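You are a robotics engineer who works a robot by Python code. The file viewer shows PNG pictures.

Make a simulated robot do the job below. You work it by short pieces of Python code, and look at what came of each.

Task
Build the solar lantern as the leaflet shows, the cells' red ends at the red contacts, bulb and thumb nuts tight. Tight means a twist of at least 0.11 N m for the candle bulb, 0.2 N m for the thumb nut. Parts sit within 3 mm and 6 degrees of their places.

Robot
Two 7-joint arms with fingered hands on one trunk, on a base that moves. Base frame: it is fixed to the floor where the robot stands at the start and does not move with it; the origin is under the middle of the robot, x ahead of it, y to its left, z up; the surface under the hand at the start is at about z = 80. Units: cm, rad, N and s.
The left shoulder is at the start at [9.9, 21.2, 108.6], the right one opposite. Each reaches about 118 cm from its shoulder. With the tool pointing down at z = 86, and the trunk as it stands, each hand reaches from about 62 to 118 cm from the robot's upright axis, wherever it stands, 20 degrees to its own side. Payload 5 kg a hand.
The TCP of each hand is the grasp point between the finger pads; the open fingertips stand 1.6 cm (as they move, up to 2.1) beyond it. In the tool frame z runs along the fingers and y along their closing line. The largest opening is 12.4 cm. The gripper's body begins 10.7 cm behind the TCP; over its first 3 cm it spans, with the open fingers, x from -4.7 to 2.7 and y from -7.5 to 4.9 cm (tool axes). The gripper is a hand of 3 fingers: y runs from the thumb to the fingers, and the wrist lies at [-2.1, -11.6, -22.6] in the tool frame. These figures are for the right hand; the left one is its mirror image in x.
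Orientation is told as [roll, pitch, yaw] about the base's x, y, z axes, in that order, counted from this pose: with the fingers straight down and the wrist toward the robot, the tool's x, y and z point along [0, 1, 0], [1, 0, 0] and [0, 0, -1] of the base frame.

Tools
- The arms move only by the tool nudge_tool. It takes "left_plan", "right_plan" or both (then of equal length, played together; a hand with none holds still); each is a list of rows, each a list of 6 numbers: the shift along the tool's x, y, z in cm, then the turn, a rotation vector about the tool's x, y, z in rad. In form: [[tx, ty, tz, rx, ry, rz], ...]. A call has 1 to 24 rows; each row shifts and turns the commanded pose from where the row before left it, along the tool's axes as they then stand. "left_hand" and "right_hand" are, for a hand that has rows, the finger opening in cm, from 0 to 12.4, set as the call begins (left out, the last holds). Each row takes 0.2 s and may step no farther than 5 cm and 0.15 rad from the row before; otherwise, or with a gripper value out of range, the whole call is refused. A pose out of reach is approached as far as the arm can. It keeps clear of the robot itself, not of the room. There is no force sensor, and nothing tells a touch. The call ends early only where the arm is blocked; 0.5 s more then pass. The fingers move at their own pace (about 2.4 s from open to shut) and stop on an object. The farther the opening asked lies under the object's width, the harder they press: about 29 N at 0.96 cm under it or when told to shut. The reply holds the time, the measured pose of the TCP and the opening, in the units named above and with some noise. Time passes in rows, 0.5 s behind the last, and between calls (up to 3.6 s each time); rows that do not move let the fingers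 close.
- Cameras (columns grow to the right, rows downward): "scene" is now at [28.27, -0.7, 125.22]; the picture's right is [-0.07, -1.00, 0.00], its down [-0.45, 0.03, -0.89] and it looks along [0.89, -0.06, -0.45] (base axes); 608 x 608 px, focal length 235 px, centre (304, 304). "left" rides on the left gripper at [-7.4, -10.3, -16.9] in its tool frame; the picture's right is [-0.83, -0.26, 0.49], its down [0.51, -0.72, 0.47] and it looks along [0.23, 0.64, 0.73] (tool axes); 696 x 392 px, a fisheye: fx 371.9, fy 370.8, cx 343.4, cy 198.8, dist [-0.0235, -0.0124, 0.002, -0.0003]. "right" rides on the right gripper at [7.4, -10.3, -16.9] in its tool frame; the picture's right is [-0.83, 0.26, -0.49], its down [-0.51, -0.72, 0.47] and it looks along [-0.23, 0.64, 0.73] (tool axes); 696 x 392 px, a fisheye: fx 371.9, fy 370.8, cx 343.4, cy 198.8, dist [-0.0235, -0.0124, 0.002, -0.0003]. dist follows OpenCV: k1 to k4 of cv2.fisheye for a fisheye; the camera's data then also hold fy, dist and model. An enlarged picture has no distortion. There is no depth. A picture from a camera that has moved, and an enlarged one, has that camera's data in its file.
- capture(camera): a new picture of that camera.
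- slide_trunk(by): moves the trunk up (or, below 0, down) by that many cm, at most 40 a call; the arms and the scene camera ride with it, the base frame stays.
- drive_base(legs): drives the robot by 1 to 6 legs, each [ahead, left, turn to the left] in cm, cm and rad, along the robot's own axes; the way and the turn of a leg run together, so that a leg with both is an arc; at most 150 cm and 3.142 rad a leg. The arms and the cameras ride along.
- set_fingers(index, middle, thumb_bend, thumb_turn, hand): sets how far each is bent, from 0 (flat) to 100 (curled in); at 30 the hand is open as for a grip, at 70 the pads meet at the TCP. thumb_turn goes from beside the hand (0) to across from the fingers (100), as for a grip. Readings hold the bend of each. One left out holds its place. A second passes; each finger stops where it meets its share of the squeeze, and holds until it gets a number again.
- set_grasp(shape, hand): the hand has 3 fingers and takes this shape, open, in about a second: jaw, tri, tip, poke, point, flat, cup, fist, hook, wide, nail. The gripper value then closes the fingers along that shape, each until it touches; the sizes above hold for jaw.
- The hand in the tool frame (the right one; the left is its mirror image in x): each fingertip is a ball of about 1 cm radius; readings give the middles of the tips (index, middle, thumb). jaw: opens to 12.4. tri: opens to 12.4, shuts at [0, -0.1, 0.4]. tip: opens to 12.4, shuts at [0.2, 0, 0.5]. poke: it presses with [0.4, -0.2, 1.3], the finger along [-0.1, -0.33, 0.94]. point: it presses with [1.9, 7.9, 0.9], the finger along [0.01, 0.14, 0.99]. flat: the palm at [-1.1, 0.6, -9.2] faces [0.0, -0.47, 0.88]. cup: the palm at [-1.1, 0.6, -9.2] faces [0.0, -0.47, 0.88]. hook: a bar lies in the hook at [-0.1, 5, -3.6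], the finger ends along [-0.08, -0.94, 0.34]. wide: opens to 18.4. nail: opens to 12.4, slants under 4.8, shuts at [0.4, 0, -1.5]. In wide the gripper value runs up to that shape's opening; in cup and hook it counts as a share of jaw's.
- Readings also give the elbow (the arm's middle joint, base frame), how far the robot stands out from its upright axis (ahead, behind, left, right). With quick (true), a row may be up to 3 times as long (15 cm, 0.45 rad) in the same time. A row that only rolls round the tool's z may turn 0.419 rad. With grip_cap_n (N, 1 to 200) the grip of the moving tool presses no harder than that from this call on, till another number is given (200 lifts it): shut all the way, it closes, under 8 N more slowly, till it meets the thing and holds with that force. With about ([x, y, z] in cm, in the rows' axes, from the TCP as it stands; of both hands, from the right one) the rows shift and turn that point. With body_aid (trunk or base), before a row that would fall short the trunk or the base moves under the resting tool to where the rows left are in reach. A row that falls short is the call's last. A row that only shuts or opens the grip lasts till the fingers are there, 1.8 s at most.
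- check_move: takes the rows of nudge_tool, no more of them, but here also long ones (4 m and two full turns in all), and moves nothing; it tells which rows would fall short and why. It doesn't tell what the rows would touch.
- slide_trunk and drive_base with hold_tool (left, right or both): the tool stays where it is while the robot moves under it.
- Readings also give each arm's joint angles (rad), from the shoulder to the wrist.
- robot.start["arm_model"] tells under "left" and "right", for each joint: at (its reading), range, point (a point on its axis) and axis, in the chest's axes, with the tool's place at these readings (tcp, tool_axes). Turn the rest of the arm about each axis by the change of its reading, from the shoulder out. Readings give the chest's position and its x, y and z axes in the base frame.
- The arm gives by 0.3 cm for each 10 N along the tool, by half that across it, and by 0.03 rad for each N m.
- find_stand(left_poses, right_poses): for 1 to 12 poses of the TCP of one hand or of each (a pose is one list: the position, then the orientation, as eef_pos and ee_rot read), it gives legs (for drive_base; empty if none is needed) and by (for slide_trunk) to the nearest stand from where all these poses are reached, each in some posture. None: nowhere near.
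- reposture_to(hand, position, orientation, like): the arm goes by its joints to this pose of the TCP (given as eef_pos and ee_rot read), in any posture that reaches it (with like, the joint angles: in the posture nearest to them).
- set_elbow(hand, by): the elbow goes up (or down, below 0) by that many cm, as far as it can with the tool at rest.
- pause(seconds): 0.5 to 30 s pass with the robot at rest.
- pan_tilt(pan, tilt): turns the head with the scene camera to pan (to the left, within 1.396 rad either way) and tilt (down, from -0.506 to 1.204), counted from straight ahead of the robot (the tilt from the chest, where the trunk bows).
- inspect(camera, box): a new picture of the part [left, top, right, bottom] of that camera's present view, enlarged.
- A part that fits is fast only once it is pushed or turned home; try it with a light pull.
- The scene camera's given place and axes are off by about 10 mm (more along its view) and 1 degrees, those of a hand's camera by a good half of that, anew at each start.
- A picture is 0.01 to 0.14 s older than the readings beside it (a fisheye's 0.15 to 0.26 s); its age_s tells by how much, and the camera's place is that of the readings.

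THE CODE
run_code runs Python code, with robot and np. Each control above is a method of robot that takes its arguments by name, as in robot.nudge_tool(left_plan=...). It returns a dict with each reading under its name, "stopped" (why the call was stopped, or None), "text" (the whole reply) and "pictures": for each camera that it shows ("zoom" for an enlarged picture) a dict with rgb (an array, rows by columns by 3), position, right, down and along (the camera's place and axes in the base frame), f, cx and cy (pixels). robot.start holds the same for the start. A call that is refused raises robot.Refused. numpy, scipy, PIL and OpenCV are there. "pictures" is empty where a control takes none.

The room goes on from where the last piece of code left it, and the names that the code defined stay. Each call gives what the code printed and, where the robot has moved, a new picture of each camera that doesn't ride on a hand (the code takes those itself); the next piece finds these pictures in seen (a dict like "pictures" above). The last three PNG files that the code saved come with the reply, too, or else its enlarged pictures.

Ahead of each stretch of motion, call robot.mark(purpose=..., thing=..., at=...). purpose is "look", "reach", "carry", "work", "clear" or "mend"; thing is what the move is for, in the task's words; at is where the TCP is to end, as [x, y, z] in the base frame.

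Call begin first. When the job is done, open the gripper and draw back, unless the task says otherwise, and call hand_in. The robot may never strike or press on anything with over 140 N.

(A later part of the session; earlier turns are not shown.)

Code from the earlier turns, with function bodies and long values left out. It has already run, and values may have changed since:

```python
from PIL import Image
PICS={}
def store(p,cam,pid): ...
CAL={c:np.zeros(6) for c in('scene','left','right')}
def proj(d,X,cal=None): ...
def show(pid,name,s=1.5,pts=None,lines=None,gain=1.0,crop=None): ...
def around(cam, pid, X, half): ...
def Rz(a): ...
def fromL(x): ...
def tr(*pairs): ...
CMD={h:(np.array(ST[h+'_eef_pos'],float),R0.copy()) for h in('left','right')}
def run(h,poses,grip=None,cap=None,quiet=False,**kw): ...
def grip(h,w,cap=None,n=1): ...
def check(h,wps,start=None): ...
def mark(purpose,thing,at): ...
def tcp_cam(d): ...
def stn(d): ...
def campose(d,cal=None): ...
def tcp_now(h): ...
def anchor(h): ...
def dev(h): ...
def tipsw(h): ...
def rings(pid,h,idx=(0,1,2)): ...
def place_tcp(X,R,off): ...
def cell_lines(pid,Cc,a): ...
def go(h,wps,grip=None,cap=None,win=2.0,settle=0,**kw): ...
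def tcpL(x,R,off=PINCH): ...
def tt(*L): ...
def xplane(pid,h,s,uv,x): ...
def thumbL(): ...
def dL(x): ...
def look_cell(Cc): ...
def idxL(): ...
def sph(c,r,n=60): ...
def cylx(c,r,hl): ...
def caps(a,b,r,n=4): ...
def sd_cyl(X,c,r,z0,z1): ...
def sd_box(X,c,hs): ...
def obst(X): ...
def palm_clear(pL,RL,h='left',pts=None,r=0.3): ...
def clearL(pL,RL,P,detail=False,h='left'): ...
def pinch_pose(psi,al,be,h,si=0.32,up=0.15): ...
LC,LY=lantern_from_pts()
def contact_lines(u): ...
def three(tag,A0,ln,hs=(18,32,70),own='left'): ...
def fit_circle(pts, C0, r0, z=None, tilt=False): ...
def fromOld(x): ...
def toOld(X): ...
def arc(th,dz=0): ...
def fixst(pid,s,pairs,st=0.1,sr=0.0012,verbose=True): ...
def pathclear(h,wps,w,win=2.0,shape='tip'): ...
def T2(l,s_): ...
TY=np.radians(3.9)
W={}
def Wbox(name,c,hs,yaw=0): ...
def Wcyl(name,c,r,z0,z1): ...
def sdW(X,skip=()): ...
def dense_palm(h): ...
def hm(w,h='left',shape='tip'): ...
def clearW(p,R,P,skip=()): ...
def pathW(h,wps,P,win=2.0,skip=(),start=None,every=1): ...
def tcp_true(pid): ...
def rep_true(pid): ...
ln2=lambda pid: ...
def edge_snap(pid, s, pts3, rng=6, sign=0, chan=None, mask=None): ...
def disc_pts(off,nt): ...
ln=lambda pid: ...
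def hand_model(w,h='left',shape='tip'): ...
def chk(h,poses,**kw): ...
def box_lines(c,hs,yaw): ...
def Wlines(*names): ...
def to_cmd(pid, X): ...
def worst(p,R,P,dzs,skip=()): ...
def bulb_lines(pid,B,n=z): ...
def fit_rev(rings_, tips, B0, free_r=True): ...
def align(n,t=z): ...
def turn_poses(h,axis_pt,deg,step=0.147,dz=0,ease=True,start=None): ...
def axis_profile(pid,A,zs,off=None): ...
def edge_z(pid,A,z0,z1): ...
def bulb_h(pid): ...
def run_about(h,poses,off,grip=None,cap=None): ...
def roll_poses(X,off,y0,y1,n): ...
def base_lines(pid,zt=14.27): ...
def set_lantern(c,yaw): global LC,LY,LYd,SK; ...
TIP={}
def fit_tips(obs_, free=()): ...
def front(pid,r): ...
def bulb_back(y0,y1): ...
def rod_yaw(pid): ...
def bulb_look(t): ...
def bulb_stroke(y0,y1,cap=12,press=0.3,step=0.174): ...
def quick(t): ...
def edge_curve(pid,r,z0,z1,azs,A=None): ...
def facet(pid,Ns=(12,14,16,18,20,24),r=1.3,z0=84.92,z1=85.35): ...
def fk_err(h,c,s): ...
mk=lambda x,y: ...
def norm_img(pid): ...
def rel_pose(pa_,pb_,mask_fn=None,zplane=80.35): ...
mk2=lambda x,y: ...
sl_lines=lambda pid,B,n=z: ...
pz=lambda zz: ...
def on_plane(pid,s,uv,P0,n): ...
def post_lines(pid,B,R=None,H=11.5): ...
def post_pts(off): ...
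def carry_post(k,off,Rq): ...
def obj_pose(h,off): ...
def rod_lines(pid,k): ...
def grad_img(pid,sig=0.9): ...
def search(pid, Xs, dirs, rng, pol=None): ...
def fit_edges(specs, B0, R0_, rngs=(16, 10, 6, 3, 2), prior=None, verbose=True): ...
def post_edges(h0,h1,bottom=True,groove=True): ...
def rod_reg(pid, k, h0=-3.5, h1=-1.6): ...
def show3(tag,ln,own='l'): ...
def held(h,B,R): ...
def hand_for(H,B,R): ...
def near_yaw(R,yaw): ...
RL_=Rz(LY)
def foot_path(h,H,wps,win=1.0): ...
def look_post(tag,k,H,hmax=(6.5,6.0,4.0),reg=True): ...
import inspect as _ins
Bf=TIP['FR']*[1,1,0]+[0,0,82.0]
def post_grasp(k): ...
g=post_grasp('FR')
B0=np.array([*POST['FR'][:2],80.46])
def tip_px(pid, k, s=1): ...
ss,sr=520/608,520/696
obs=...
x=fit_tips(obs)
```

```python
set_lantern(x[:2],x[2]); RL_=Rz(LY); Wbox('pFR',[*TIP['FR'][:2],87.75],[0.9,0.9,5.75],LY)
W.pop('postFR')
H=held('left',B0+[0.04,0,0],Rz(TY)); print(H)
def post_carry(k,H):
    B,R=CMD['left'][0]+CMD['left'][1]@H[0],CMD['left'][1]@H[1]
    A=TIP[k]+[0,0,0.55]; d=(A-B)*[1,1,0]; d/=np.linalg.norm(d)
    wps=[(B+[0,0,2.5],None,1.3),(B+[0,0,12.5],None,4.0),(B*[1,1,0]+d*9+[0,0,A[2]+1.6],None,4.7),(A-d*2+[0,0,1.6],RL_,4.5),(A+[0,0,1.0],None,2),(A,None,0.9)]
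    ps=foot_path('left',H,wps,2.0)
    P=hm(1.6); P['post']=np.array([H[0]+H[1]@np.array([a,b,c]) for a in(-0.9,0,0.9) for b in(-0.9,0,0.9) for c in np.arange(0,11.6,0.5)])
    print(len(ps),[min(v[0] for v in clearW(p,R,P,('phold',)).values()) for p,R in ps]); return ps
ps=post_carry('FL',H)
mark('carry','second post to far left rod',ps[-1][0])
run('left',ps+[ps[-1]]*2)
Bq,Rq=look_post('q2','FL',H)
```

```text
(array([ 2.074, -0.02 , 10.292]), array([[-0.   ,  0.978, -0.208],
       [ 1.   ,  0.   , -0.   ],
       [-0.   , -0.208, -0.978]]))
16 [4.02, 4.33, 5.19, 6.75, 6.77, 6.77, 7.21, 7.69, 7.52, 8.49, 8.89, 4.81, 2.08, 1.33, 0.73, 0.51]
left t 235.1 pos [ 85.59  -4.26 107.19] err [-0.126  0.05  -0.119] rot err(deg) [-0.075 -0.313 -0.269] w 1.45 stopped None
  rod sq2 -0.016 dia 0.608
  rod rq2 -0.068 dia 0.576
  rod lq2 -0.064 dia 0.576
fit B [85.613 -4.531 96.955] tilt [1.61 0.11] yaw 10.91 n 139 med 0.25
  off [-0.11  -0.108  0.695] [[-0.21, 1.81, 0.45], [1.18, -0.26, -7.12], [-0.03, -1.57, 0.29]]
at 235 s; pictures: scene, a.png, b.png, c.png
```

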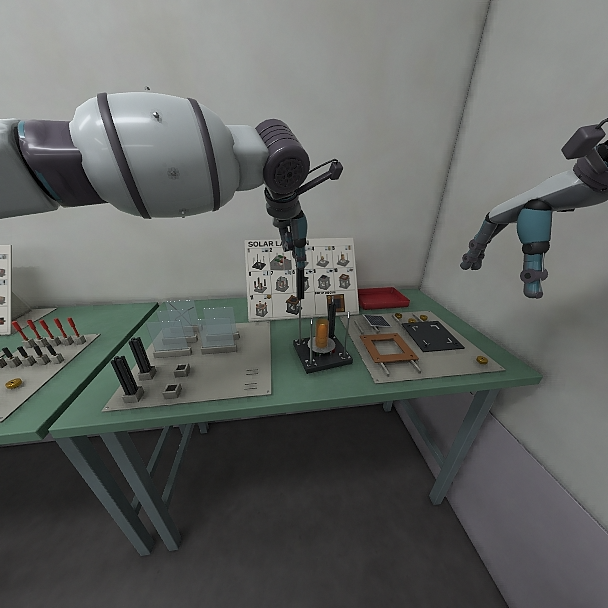

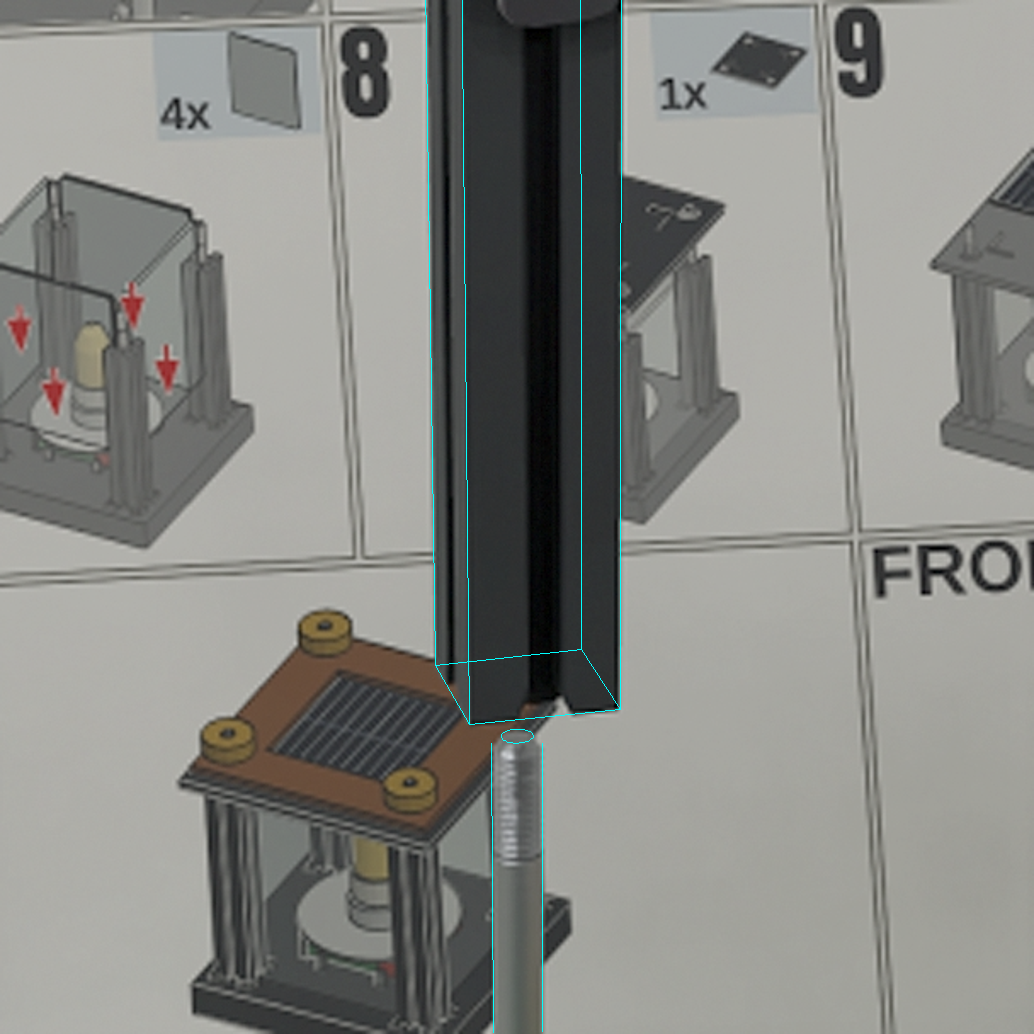

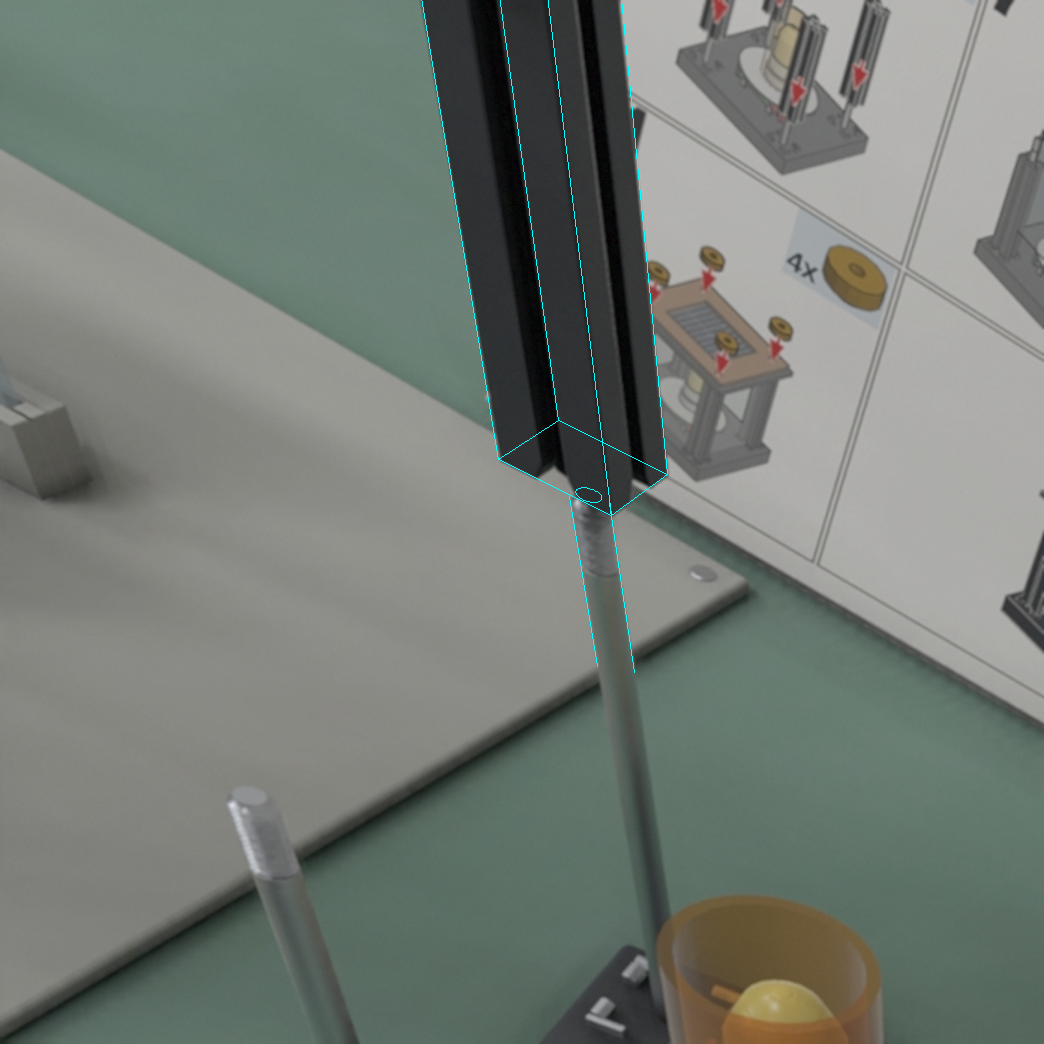

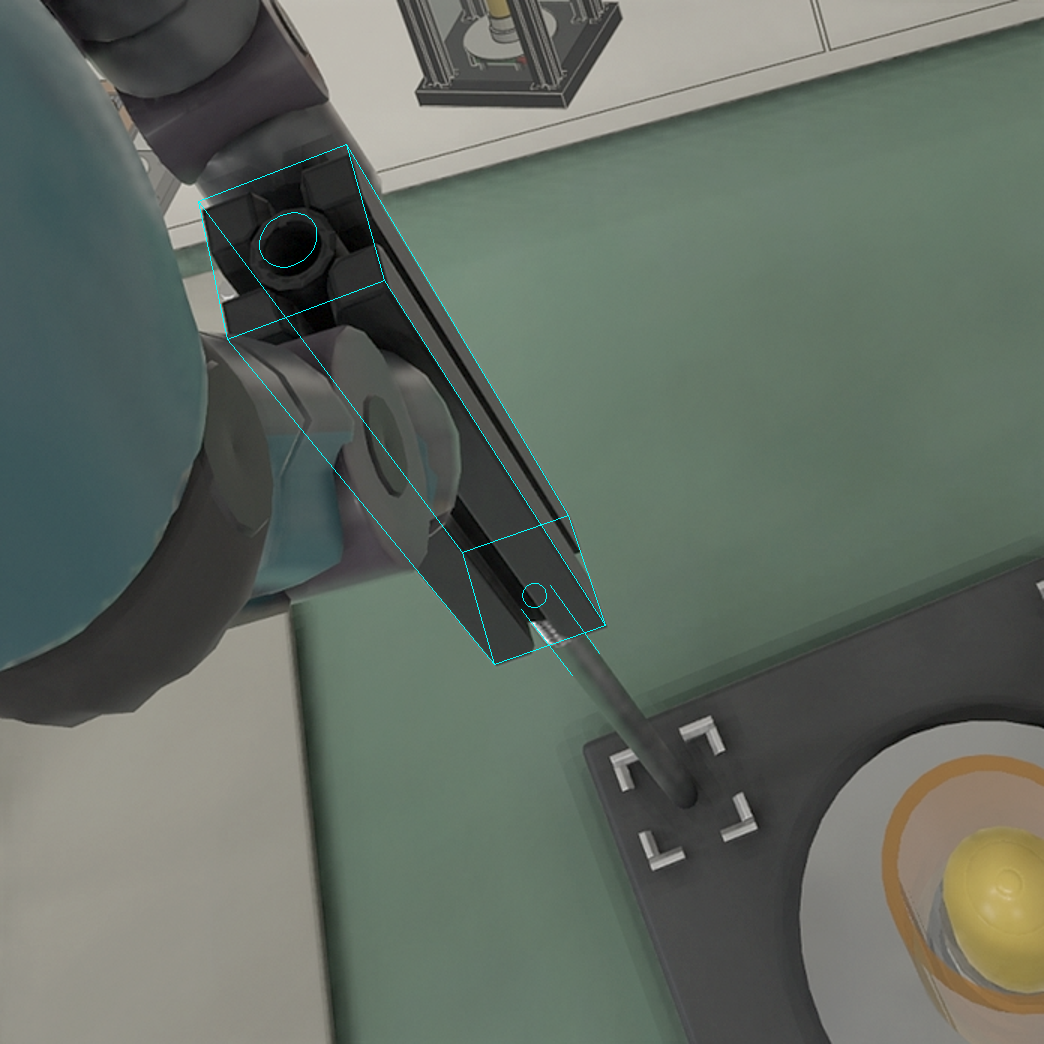

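```python
H=held('left',Bq,Rq); A=TIP['FL']
ps=foot_path('left',H,[(A+[0,0,0.3],RL_,0.3),(A+[0,0,-0.3],RL_,0.35),(A+[0,0,-1.5],RL_,0.6)])
run('left',ps+[ps[-1]]*1); dev('left')
Bq,Rq=look_post('q2','FL',H,reg=False)
```

```text
left t 237.0 pos [ 85.42  -4.1  105.65] err [-0.105  0.131  0.537] rot err(deg) [-0.044 -0.207 -0.009] w 1.72 stopped None
  dev left [ 85.434  -4.188 105.439] off [-0.091  0.042  0.326] [-0.101 -0.414 -0.061]
fit B [85.46  -4.527 95.742] tilt [1.04 1.03] yaw 17.21 n 88 med 0.24
  off [-0.262 -0.105 -0.518] [[-0.3, 1.72, 0.44], [1.18, -0.26, -7.12], [-0.24, -1.41, 0.31]]
at 237 s; pictures: scene, a.png, b.png, c.png
```

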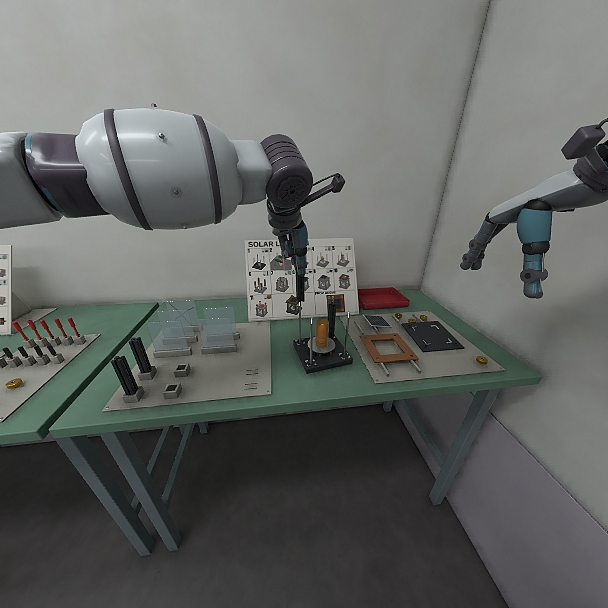

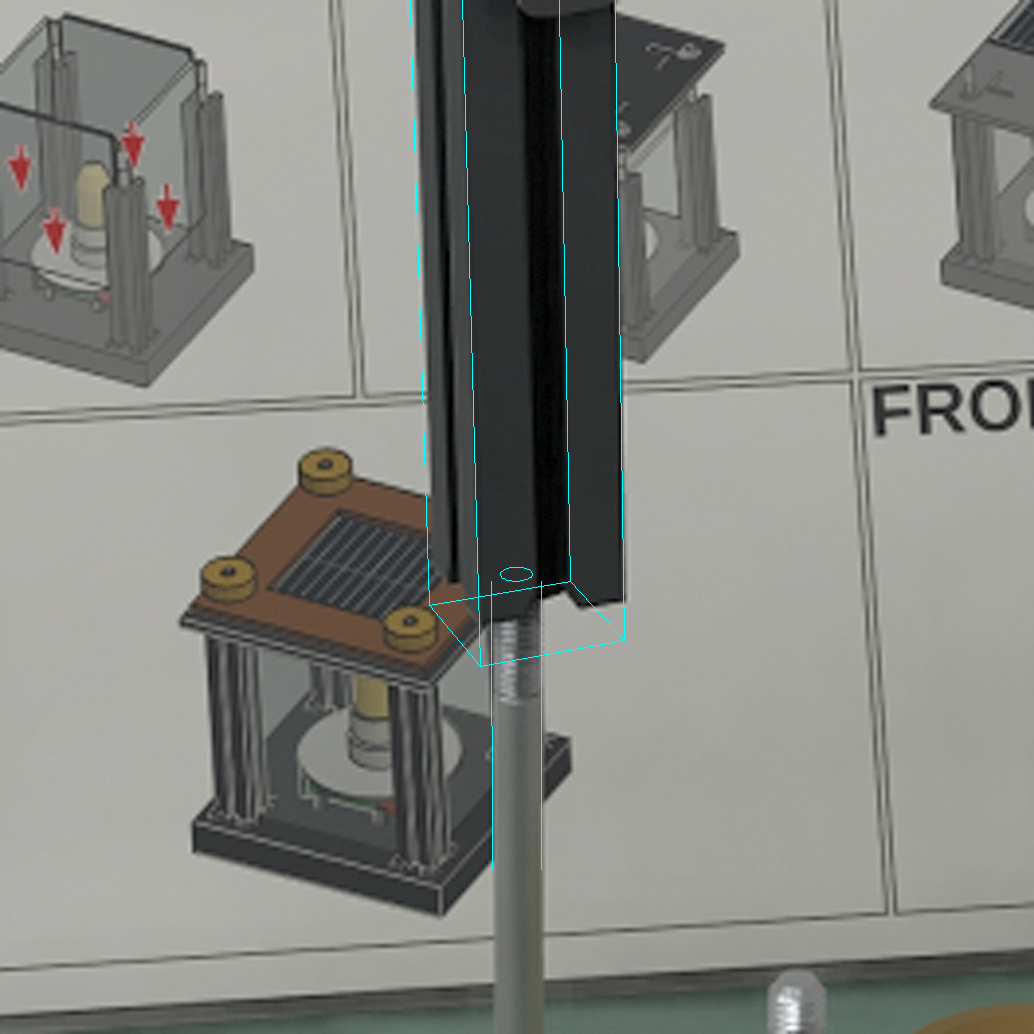

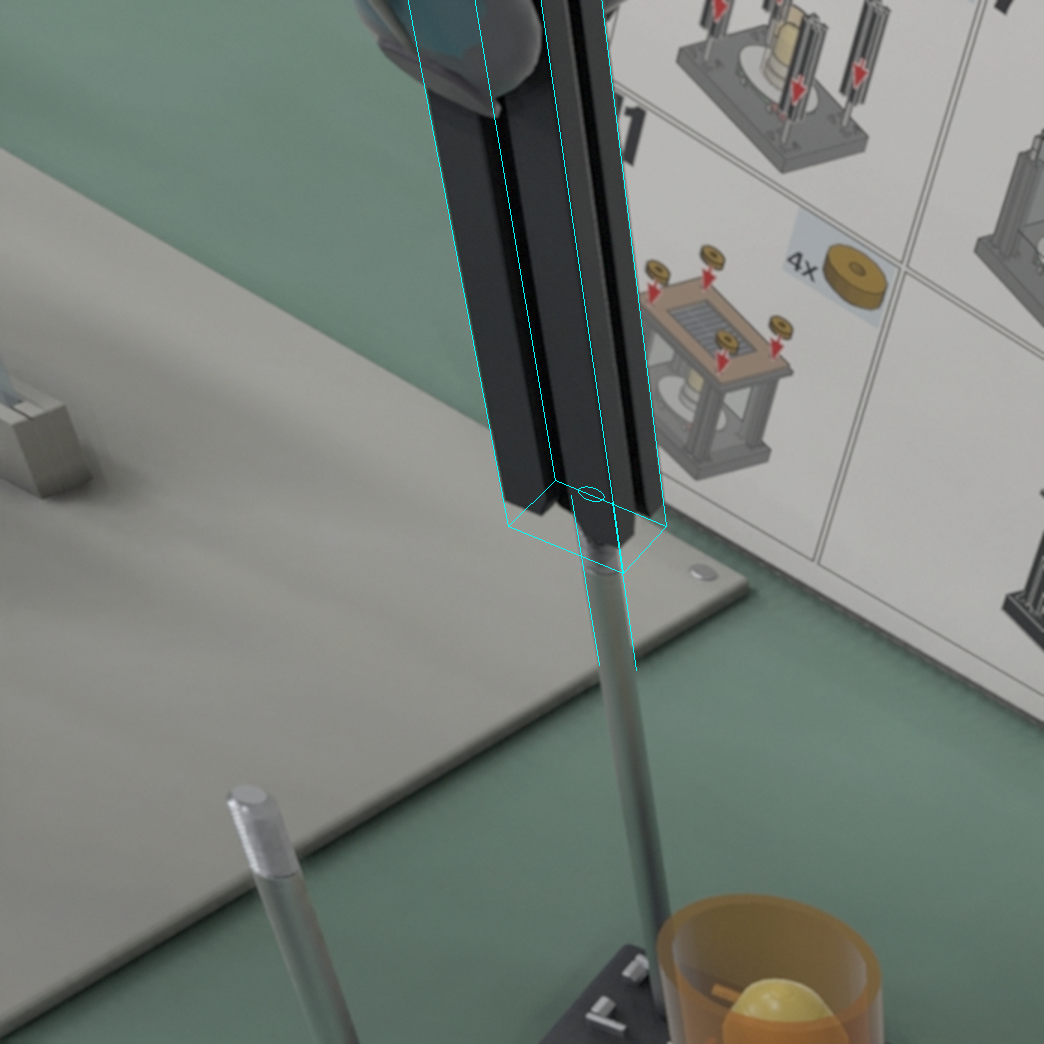

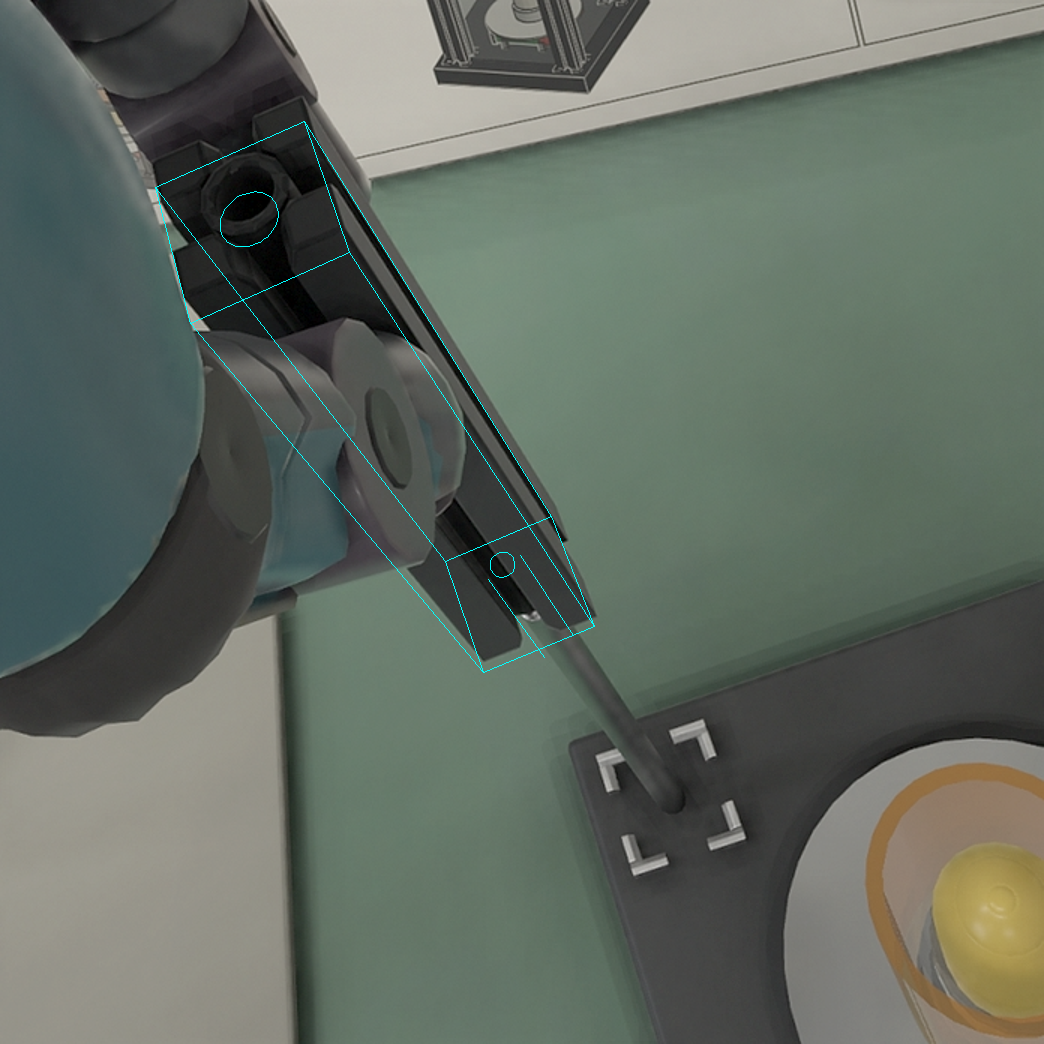

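```python
H=held('left',A+[-0.15,-0.1,0.0],Rq)
Bq,Rq=look_post('q2','FL',H); dev('left')
for c in 'srl': print(c, stn(PICS[c+'q2']), CAL.get(stn(PICS[c+'q2'])))
```

```text
rod sq2 -0.012 dia 0.616
  rod rq2 0.032 dia 0.576
  rod lq2 -0.088 dia 0.592
fit B [85.502 -4.531 96.257] tilt [1.3  1.14] yaw 16.03 n 132 med 0.25
  off [-0.22  -0.109 -0.003] [[-0.3, 1.72, 0.44], [1.18, -0.26, -7.12], [-0.24, -1.41, 0.31]]
  dev left [ 85.434  -4.188 105.439] off [-0.091  0.042  0.326] [-0.101 -0.414 -0.061]
s ('scene', np.float64(28.23), np.float64(-0.7), np.float64(125.03)) [0.001 0.012 0.    0.    0.    0.   ]
r ('right', np.float64(55.36), np.float64(-32.66), np.float64(127.03)) [ 0.022 -0.023  0.     0.     0.     0.   ]
l ('left', np.float64(76.01), np.float64(-10.72), np.float64(123.16)) [-0.046  0.075  0.     0.     0.     0.   ]
at 237 s; pictures: a.png, b.png, c.png
```

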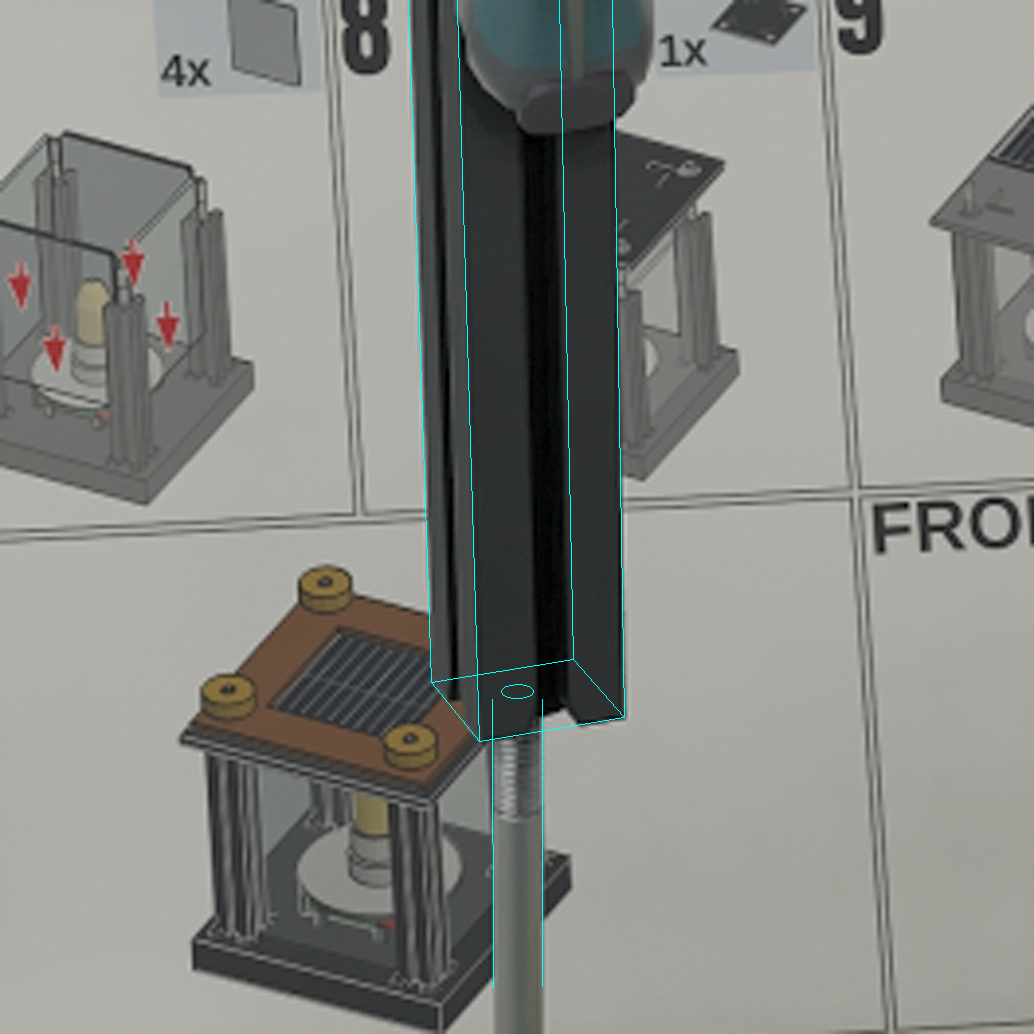

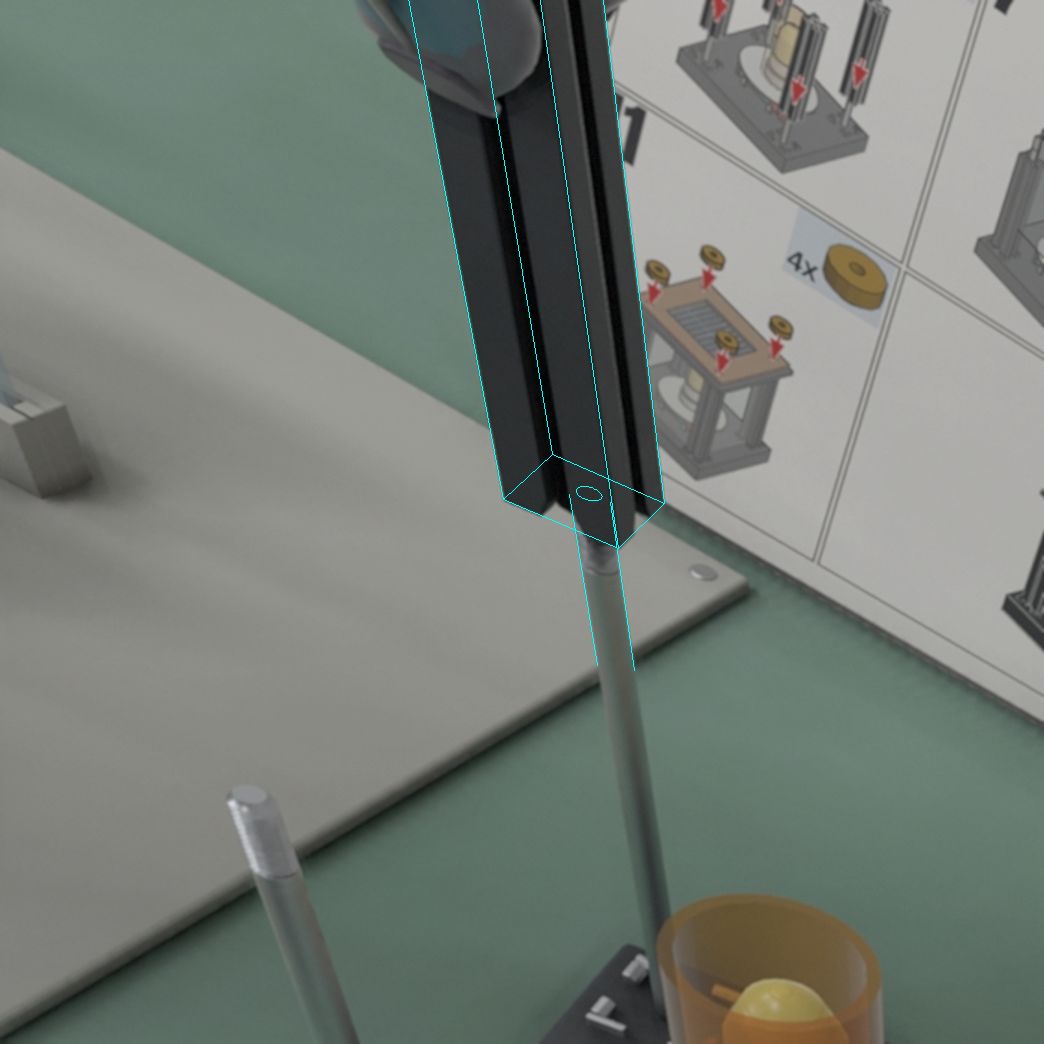

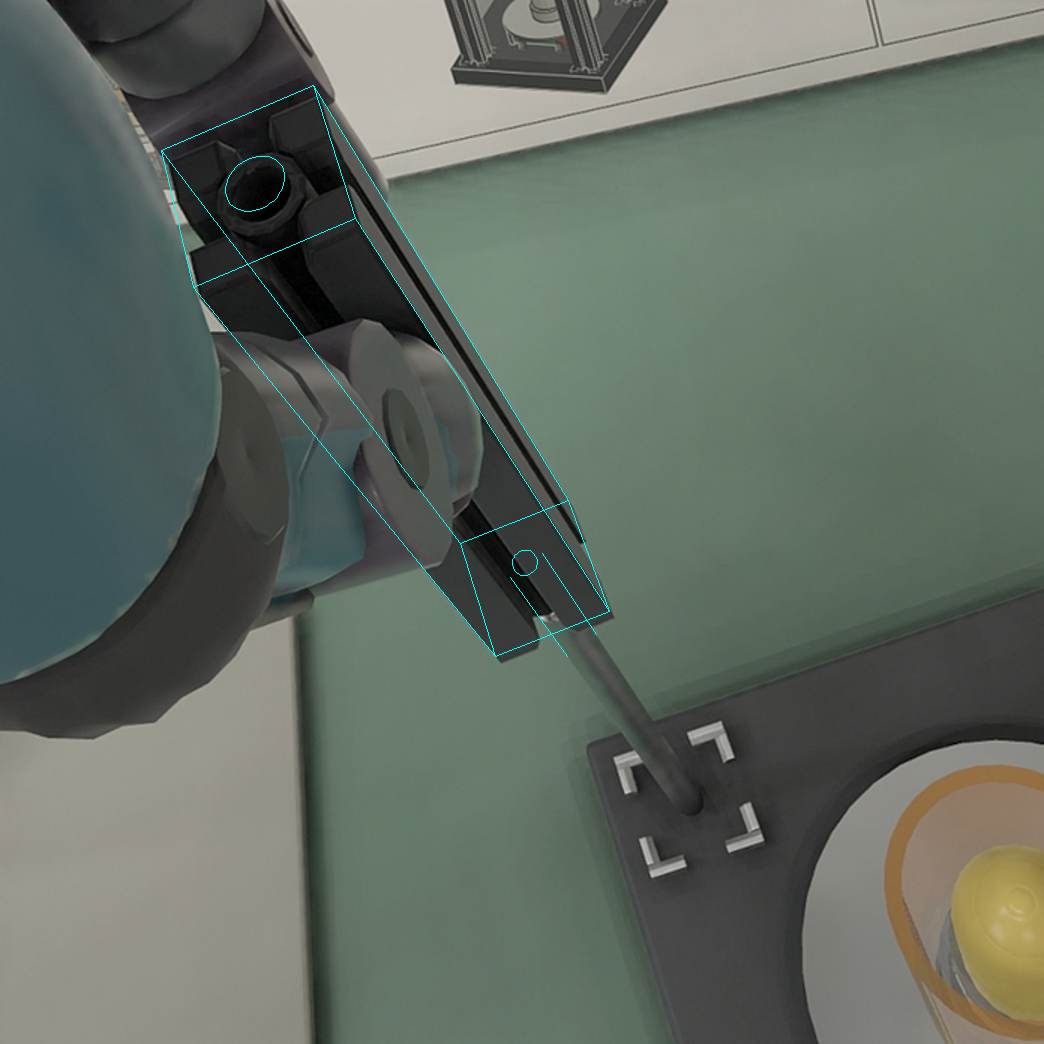

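```python
mark('mend','second post onto far left rod',CMD['left'][0]+[0.2,0.1,0.7])
p,Rh=CMD['left']
H=held('left',Bq+[0.05,0,-0.4],Rq)
run('left',[(p+[0,0,0.45],Rh),(p+[0.08,0.04,0.75],Rh)]+[(p+[0.2,0.09,0.8],Rh)]*3); dev('left')
Bq,Rq=look_post('q2','FL',H)
def close_look(tag,k,Bq,Rq):
    for cam,hf,nm,s in(('scene',20,'a.png',3.4),('right',20,'b.png',3.0)):
        pid=cam[0]+tag; u,v=proj(pid,TIP[k]); h_=150 if cam=='scene' else 110
        show(pid,nm,s=1000/(2*h_),gain=1.6,lines=post_lines(pid,Bq,Rq)+rod_lines(pid,k),crop=(int(u-h_),int(v-h_*0.8),int(u+h_),int(v+h_*1.2)))
close_look('q2','FL',Bq,Rq)
```

```text
left t 238.5 pos [ 85.7   -4.05 105.85] err [-0.025  0.091 -0.063] rot err(deg) [-0.077 -0.097 -0.123] w 1.7 stopped None
  dev left [ 85.639  -4.129 105.877] off [-0.086  0.012 -0.035] [ 0.089 -0.151 -0.117]
  rod sq2 0.0 dia 0.616
  rod rq2 -0.02 dia 0.576
  rod lq2 -0.084 dia 0.592
fit B [85.818 -4.338 96.59 ] tilt [0.73 0.63] yaw 13.77 n 129 med 0.27
  off [0.095 0.084 0.33 ] [[-0.3, 1.72, 0.44], [1.18, -0.26, -7.12], [-0.24, -1.42, 0.35]]
at 238 s; pictures: scene, c.png, a.png, b.png
```

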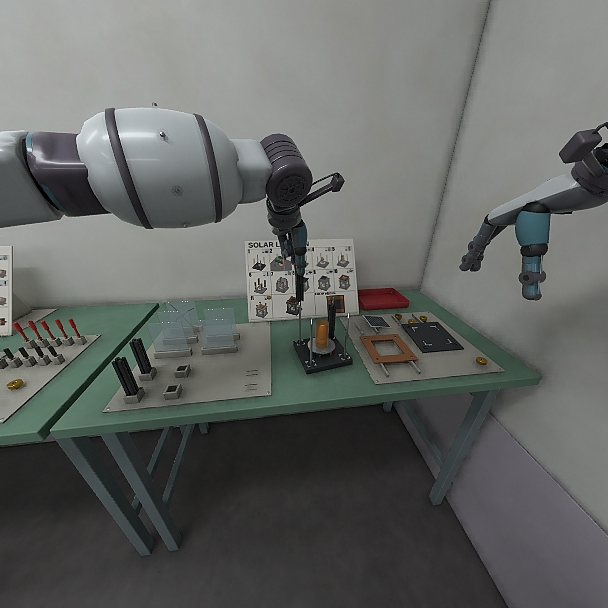

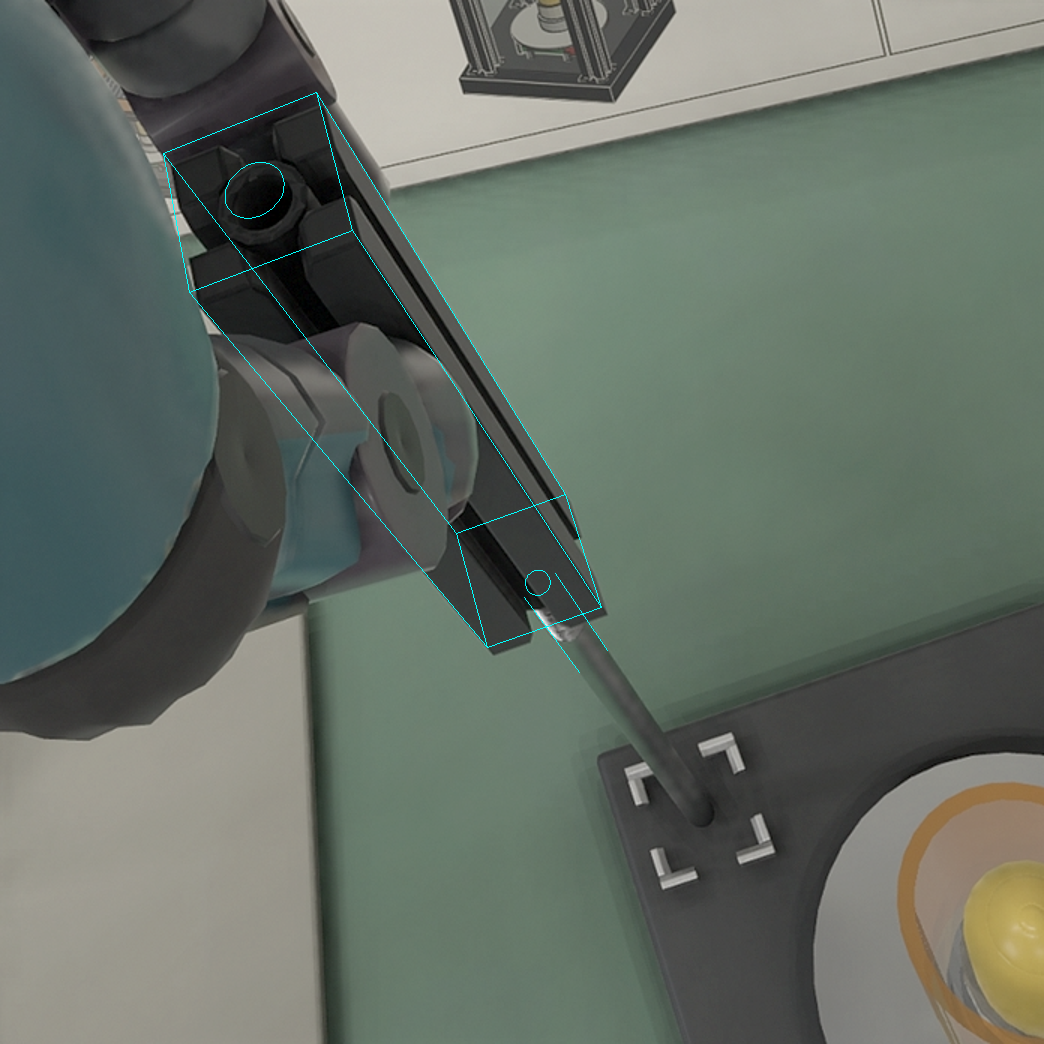

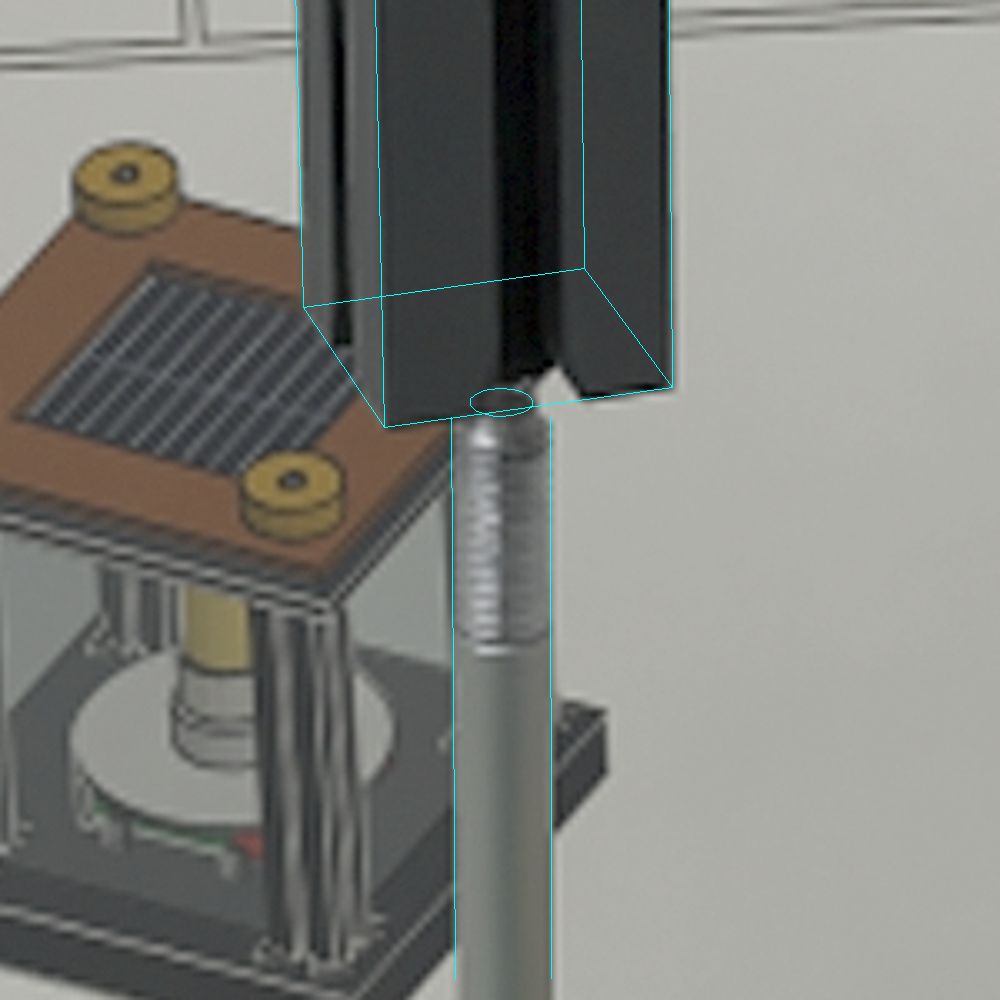

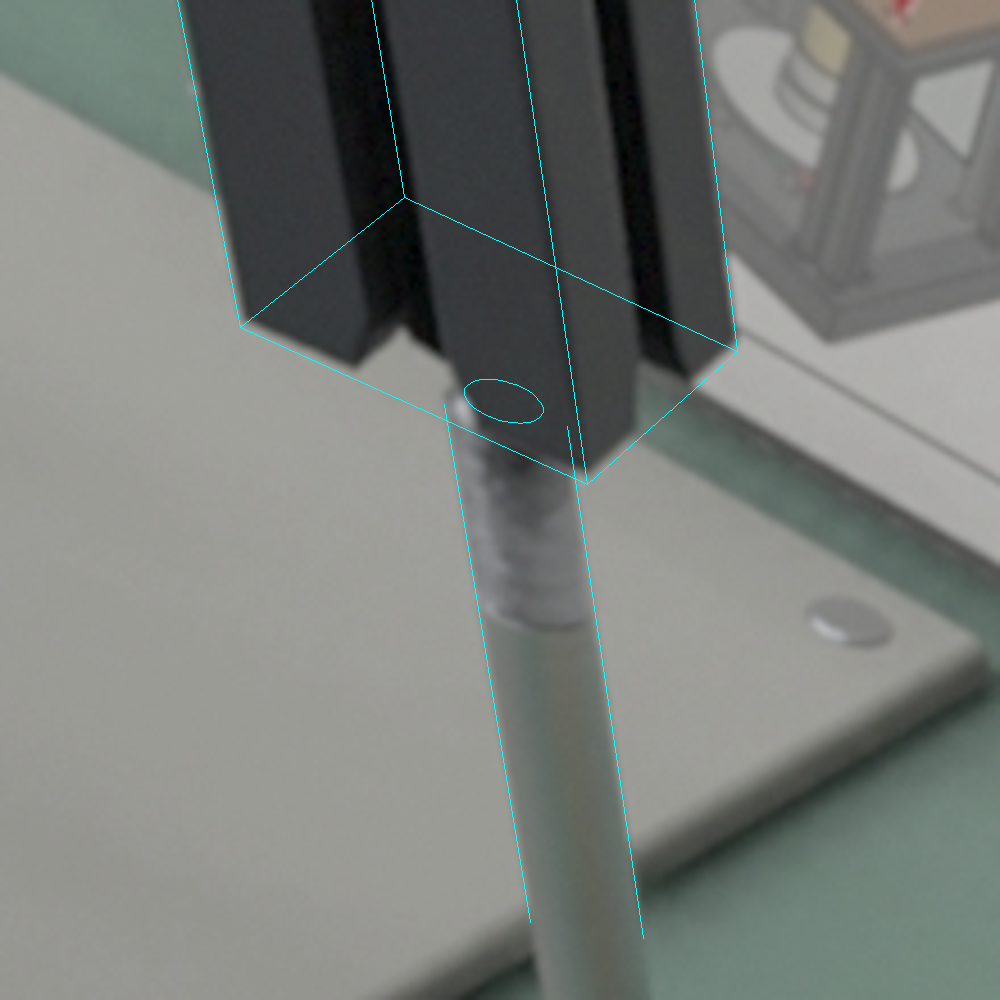

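```python
H=held('left',Bq,Rq); p,Rh=CMD['left']; d=-(Bq-A)*[1,1,0]
run('left',[(p+d+[0,0,-dz],Rh) for dz in(0.05,0.15,0.3,0.45,0.6,0.8,0.8,0.8)]); dev('left')
Bq,Rq=look_post('q2','FL',H); close_look('q2','FL',Bq,Rq)
```

```text
left t 240.2 pos [ 85.57  -4.21 105.08] err [-0.06   0.015 -0.033] rot err(deg) [ 0.121 -0.158 -0.061] w 1.68 stopped None
  dev left [ 85.496  -4.168 105.135] off [-0.134  0.057  0.022] [ 0.103 -0.123 -0.078]
  rod sq2 -0.012 dia 0.616
  rod rq2 -0.052 dia 0.576
  rod lq2 0.012 dia 0.584
fit B [85.803 -4.401 95.767] tilt [-0.26  0.3 ] yaw 10.54 n 129 med 0.22
  off [ 0.08   0.021 -0.493] [[-0.3, 1.72, 0.44], [1.18, -0.26, -7.12], [-0.09, -1.6, 0.33]]
at 240 s; pictures: scene, c.png, a.png, b.png
```

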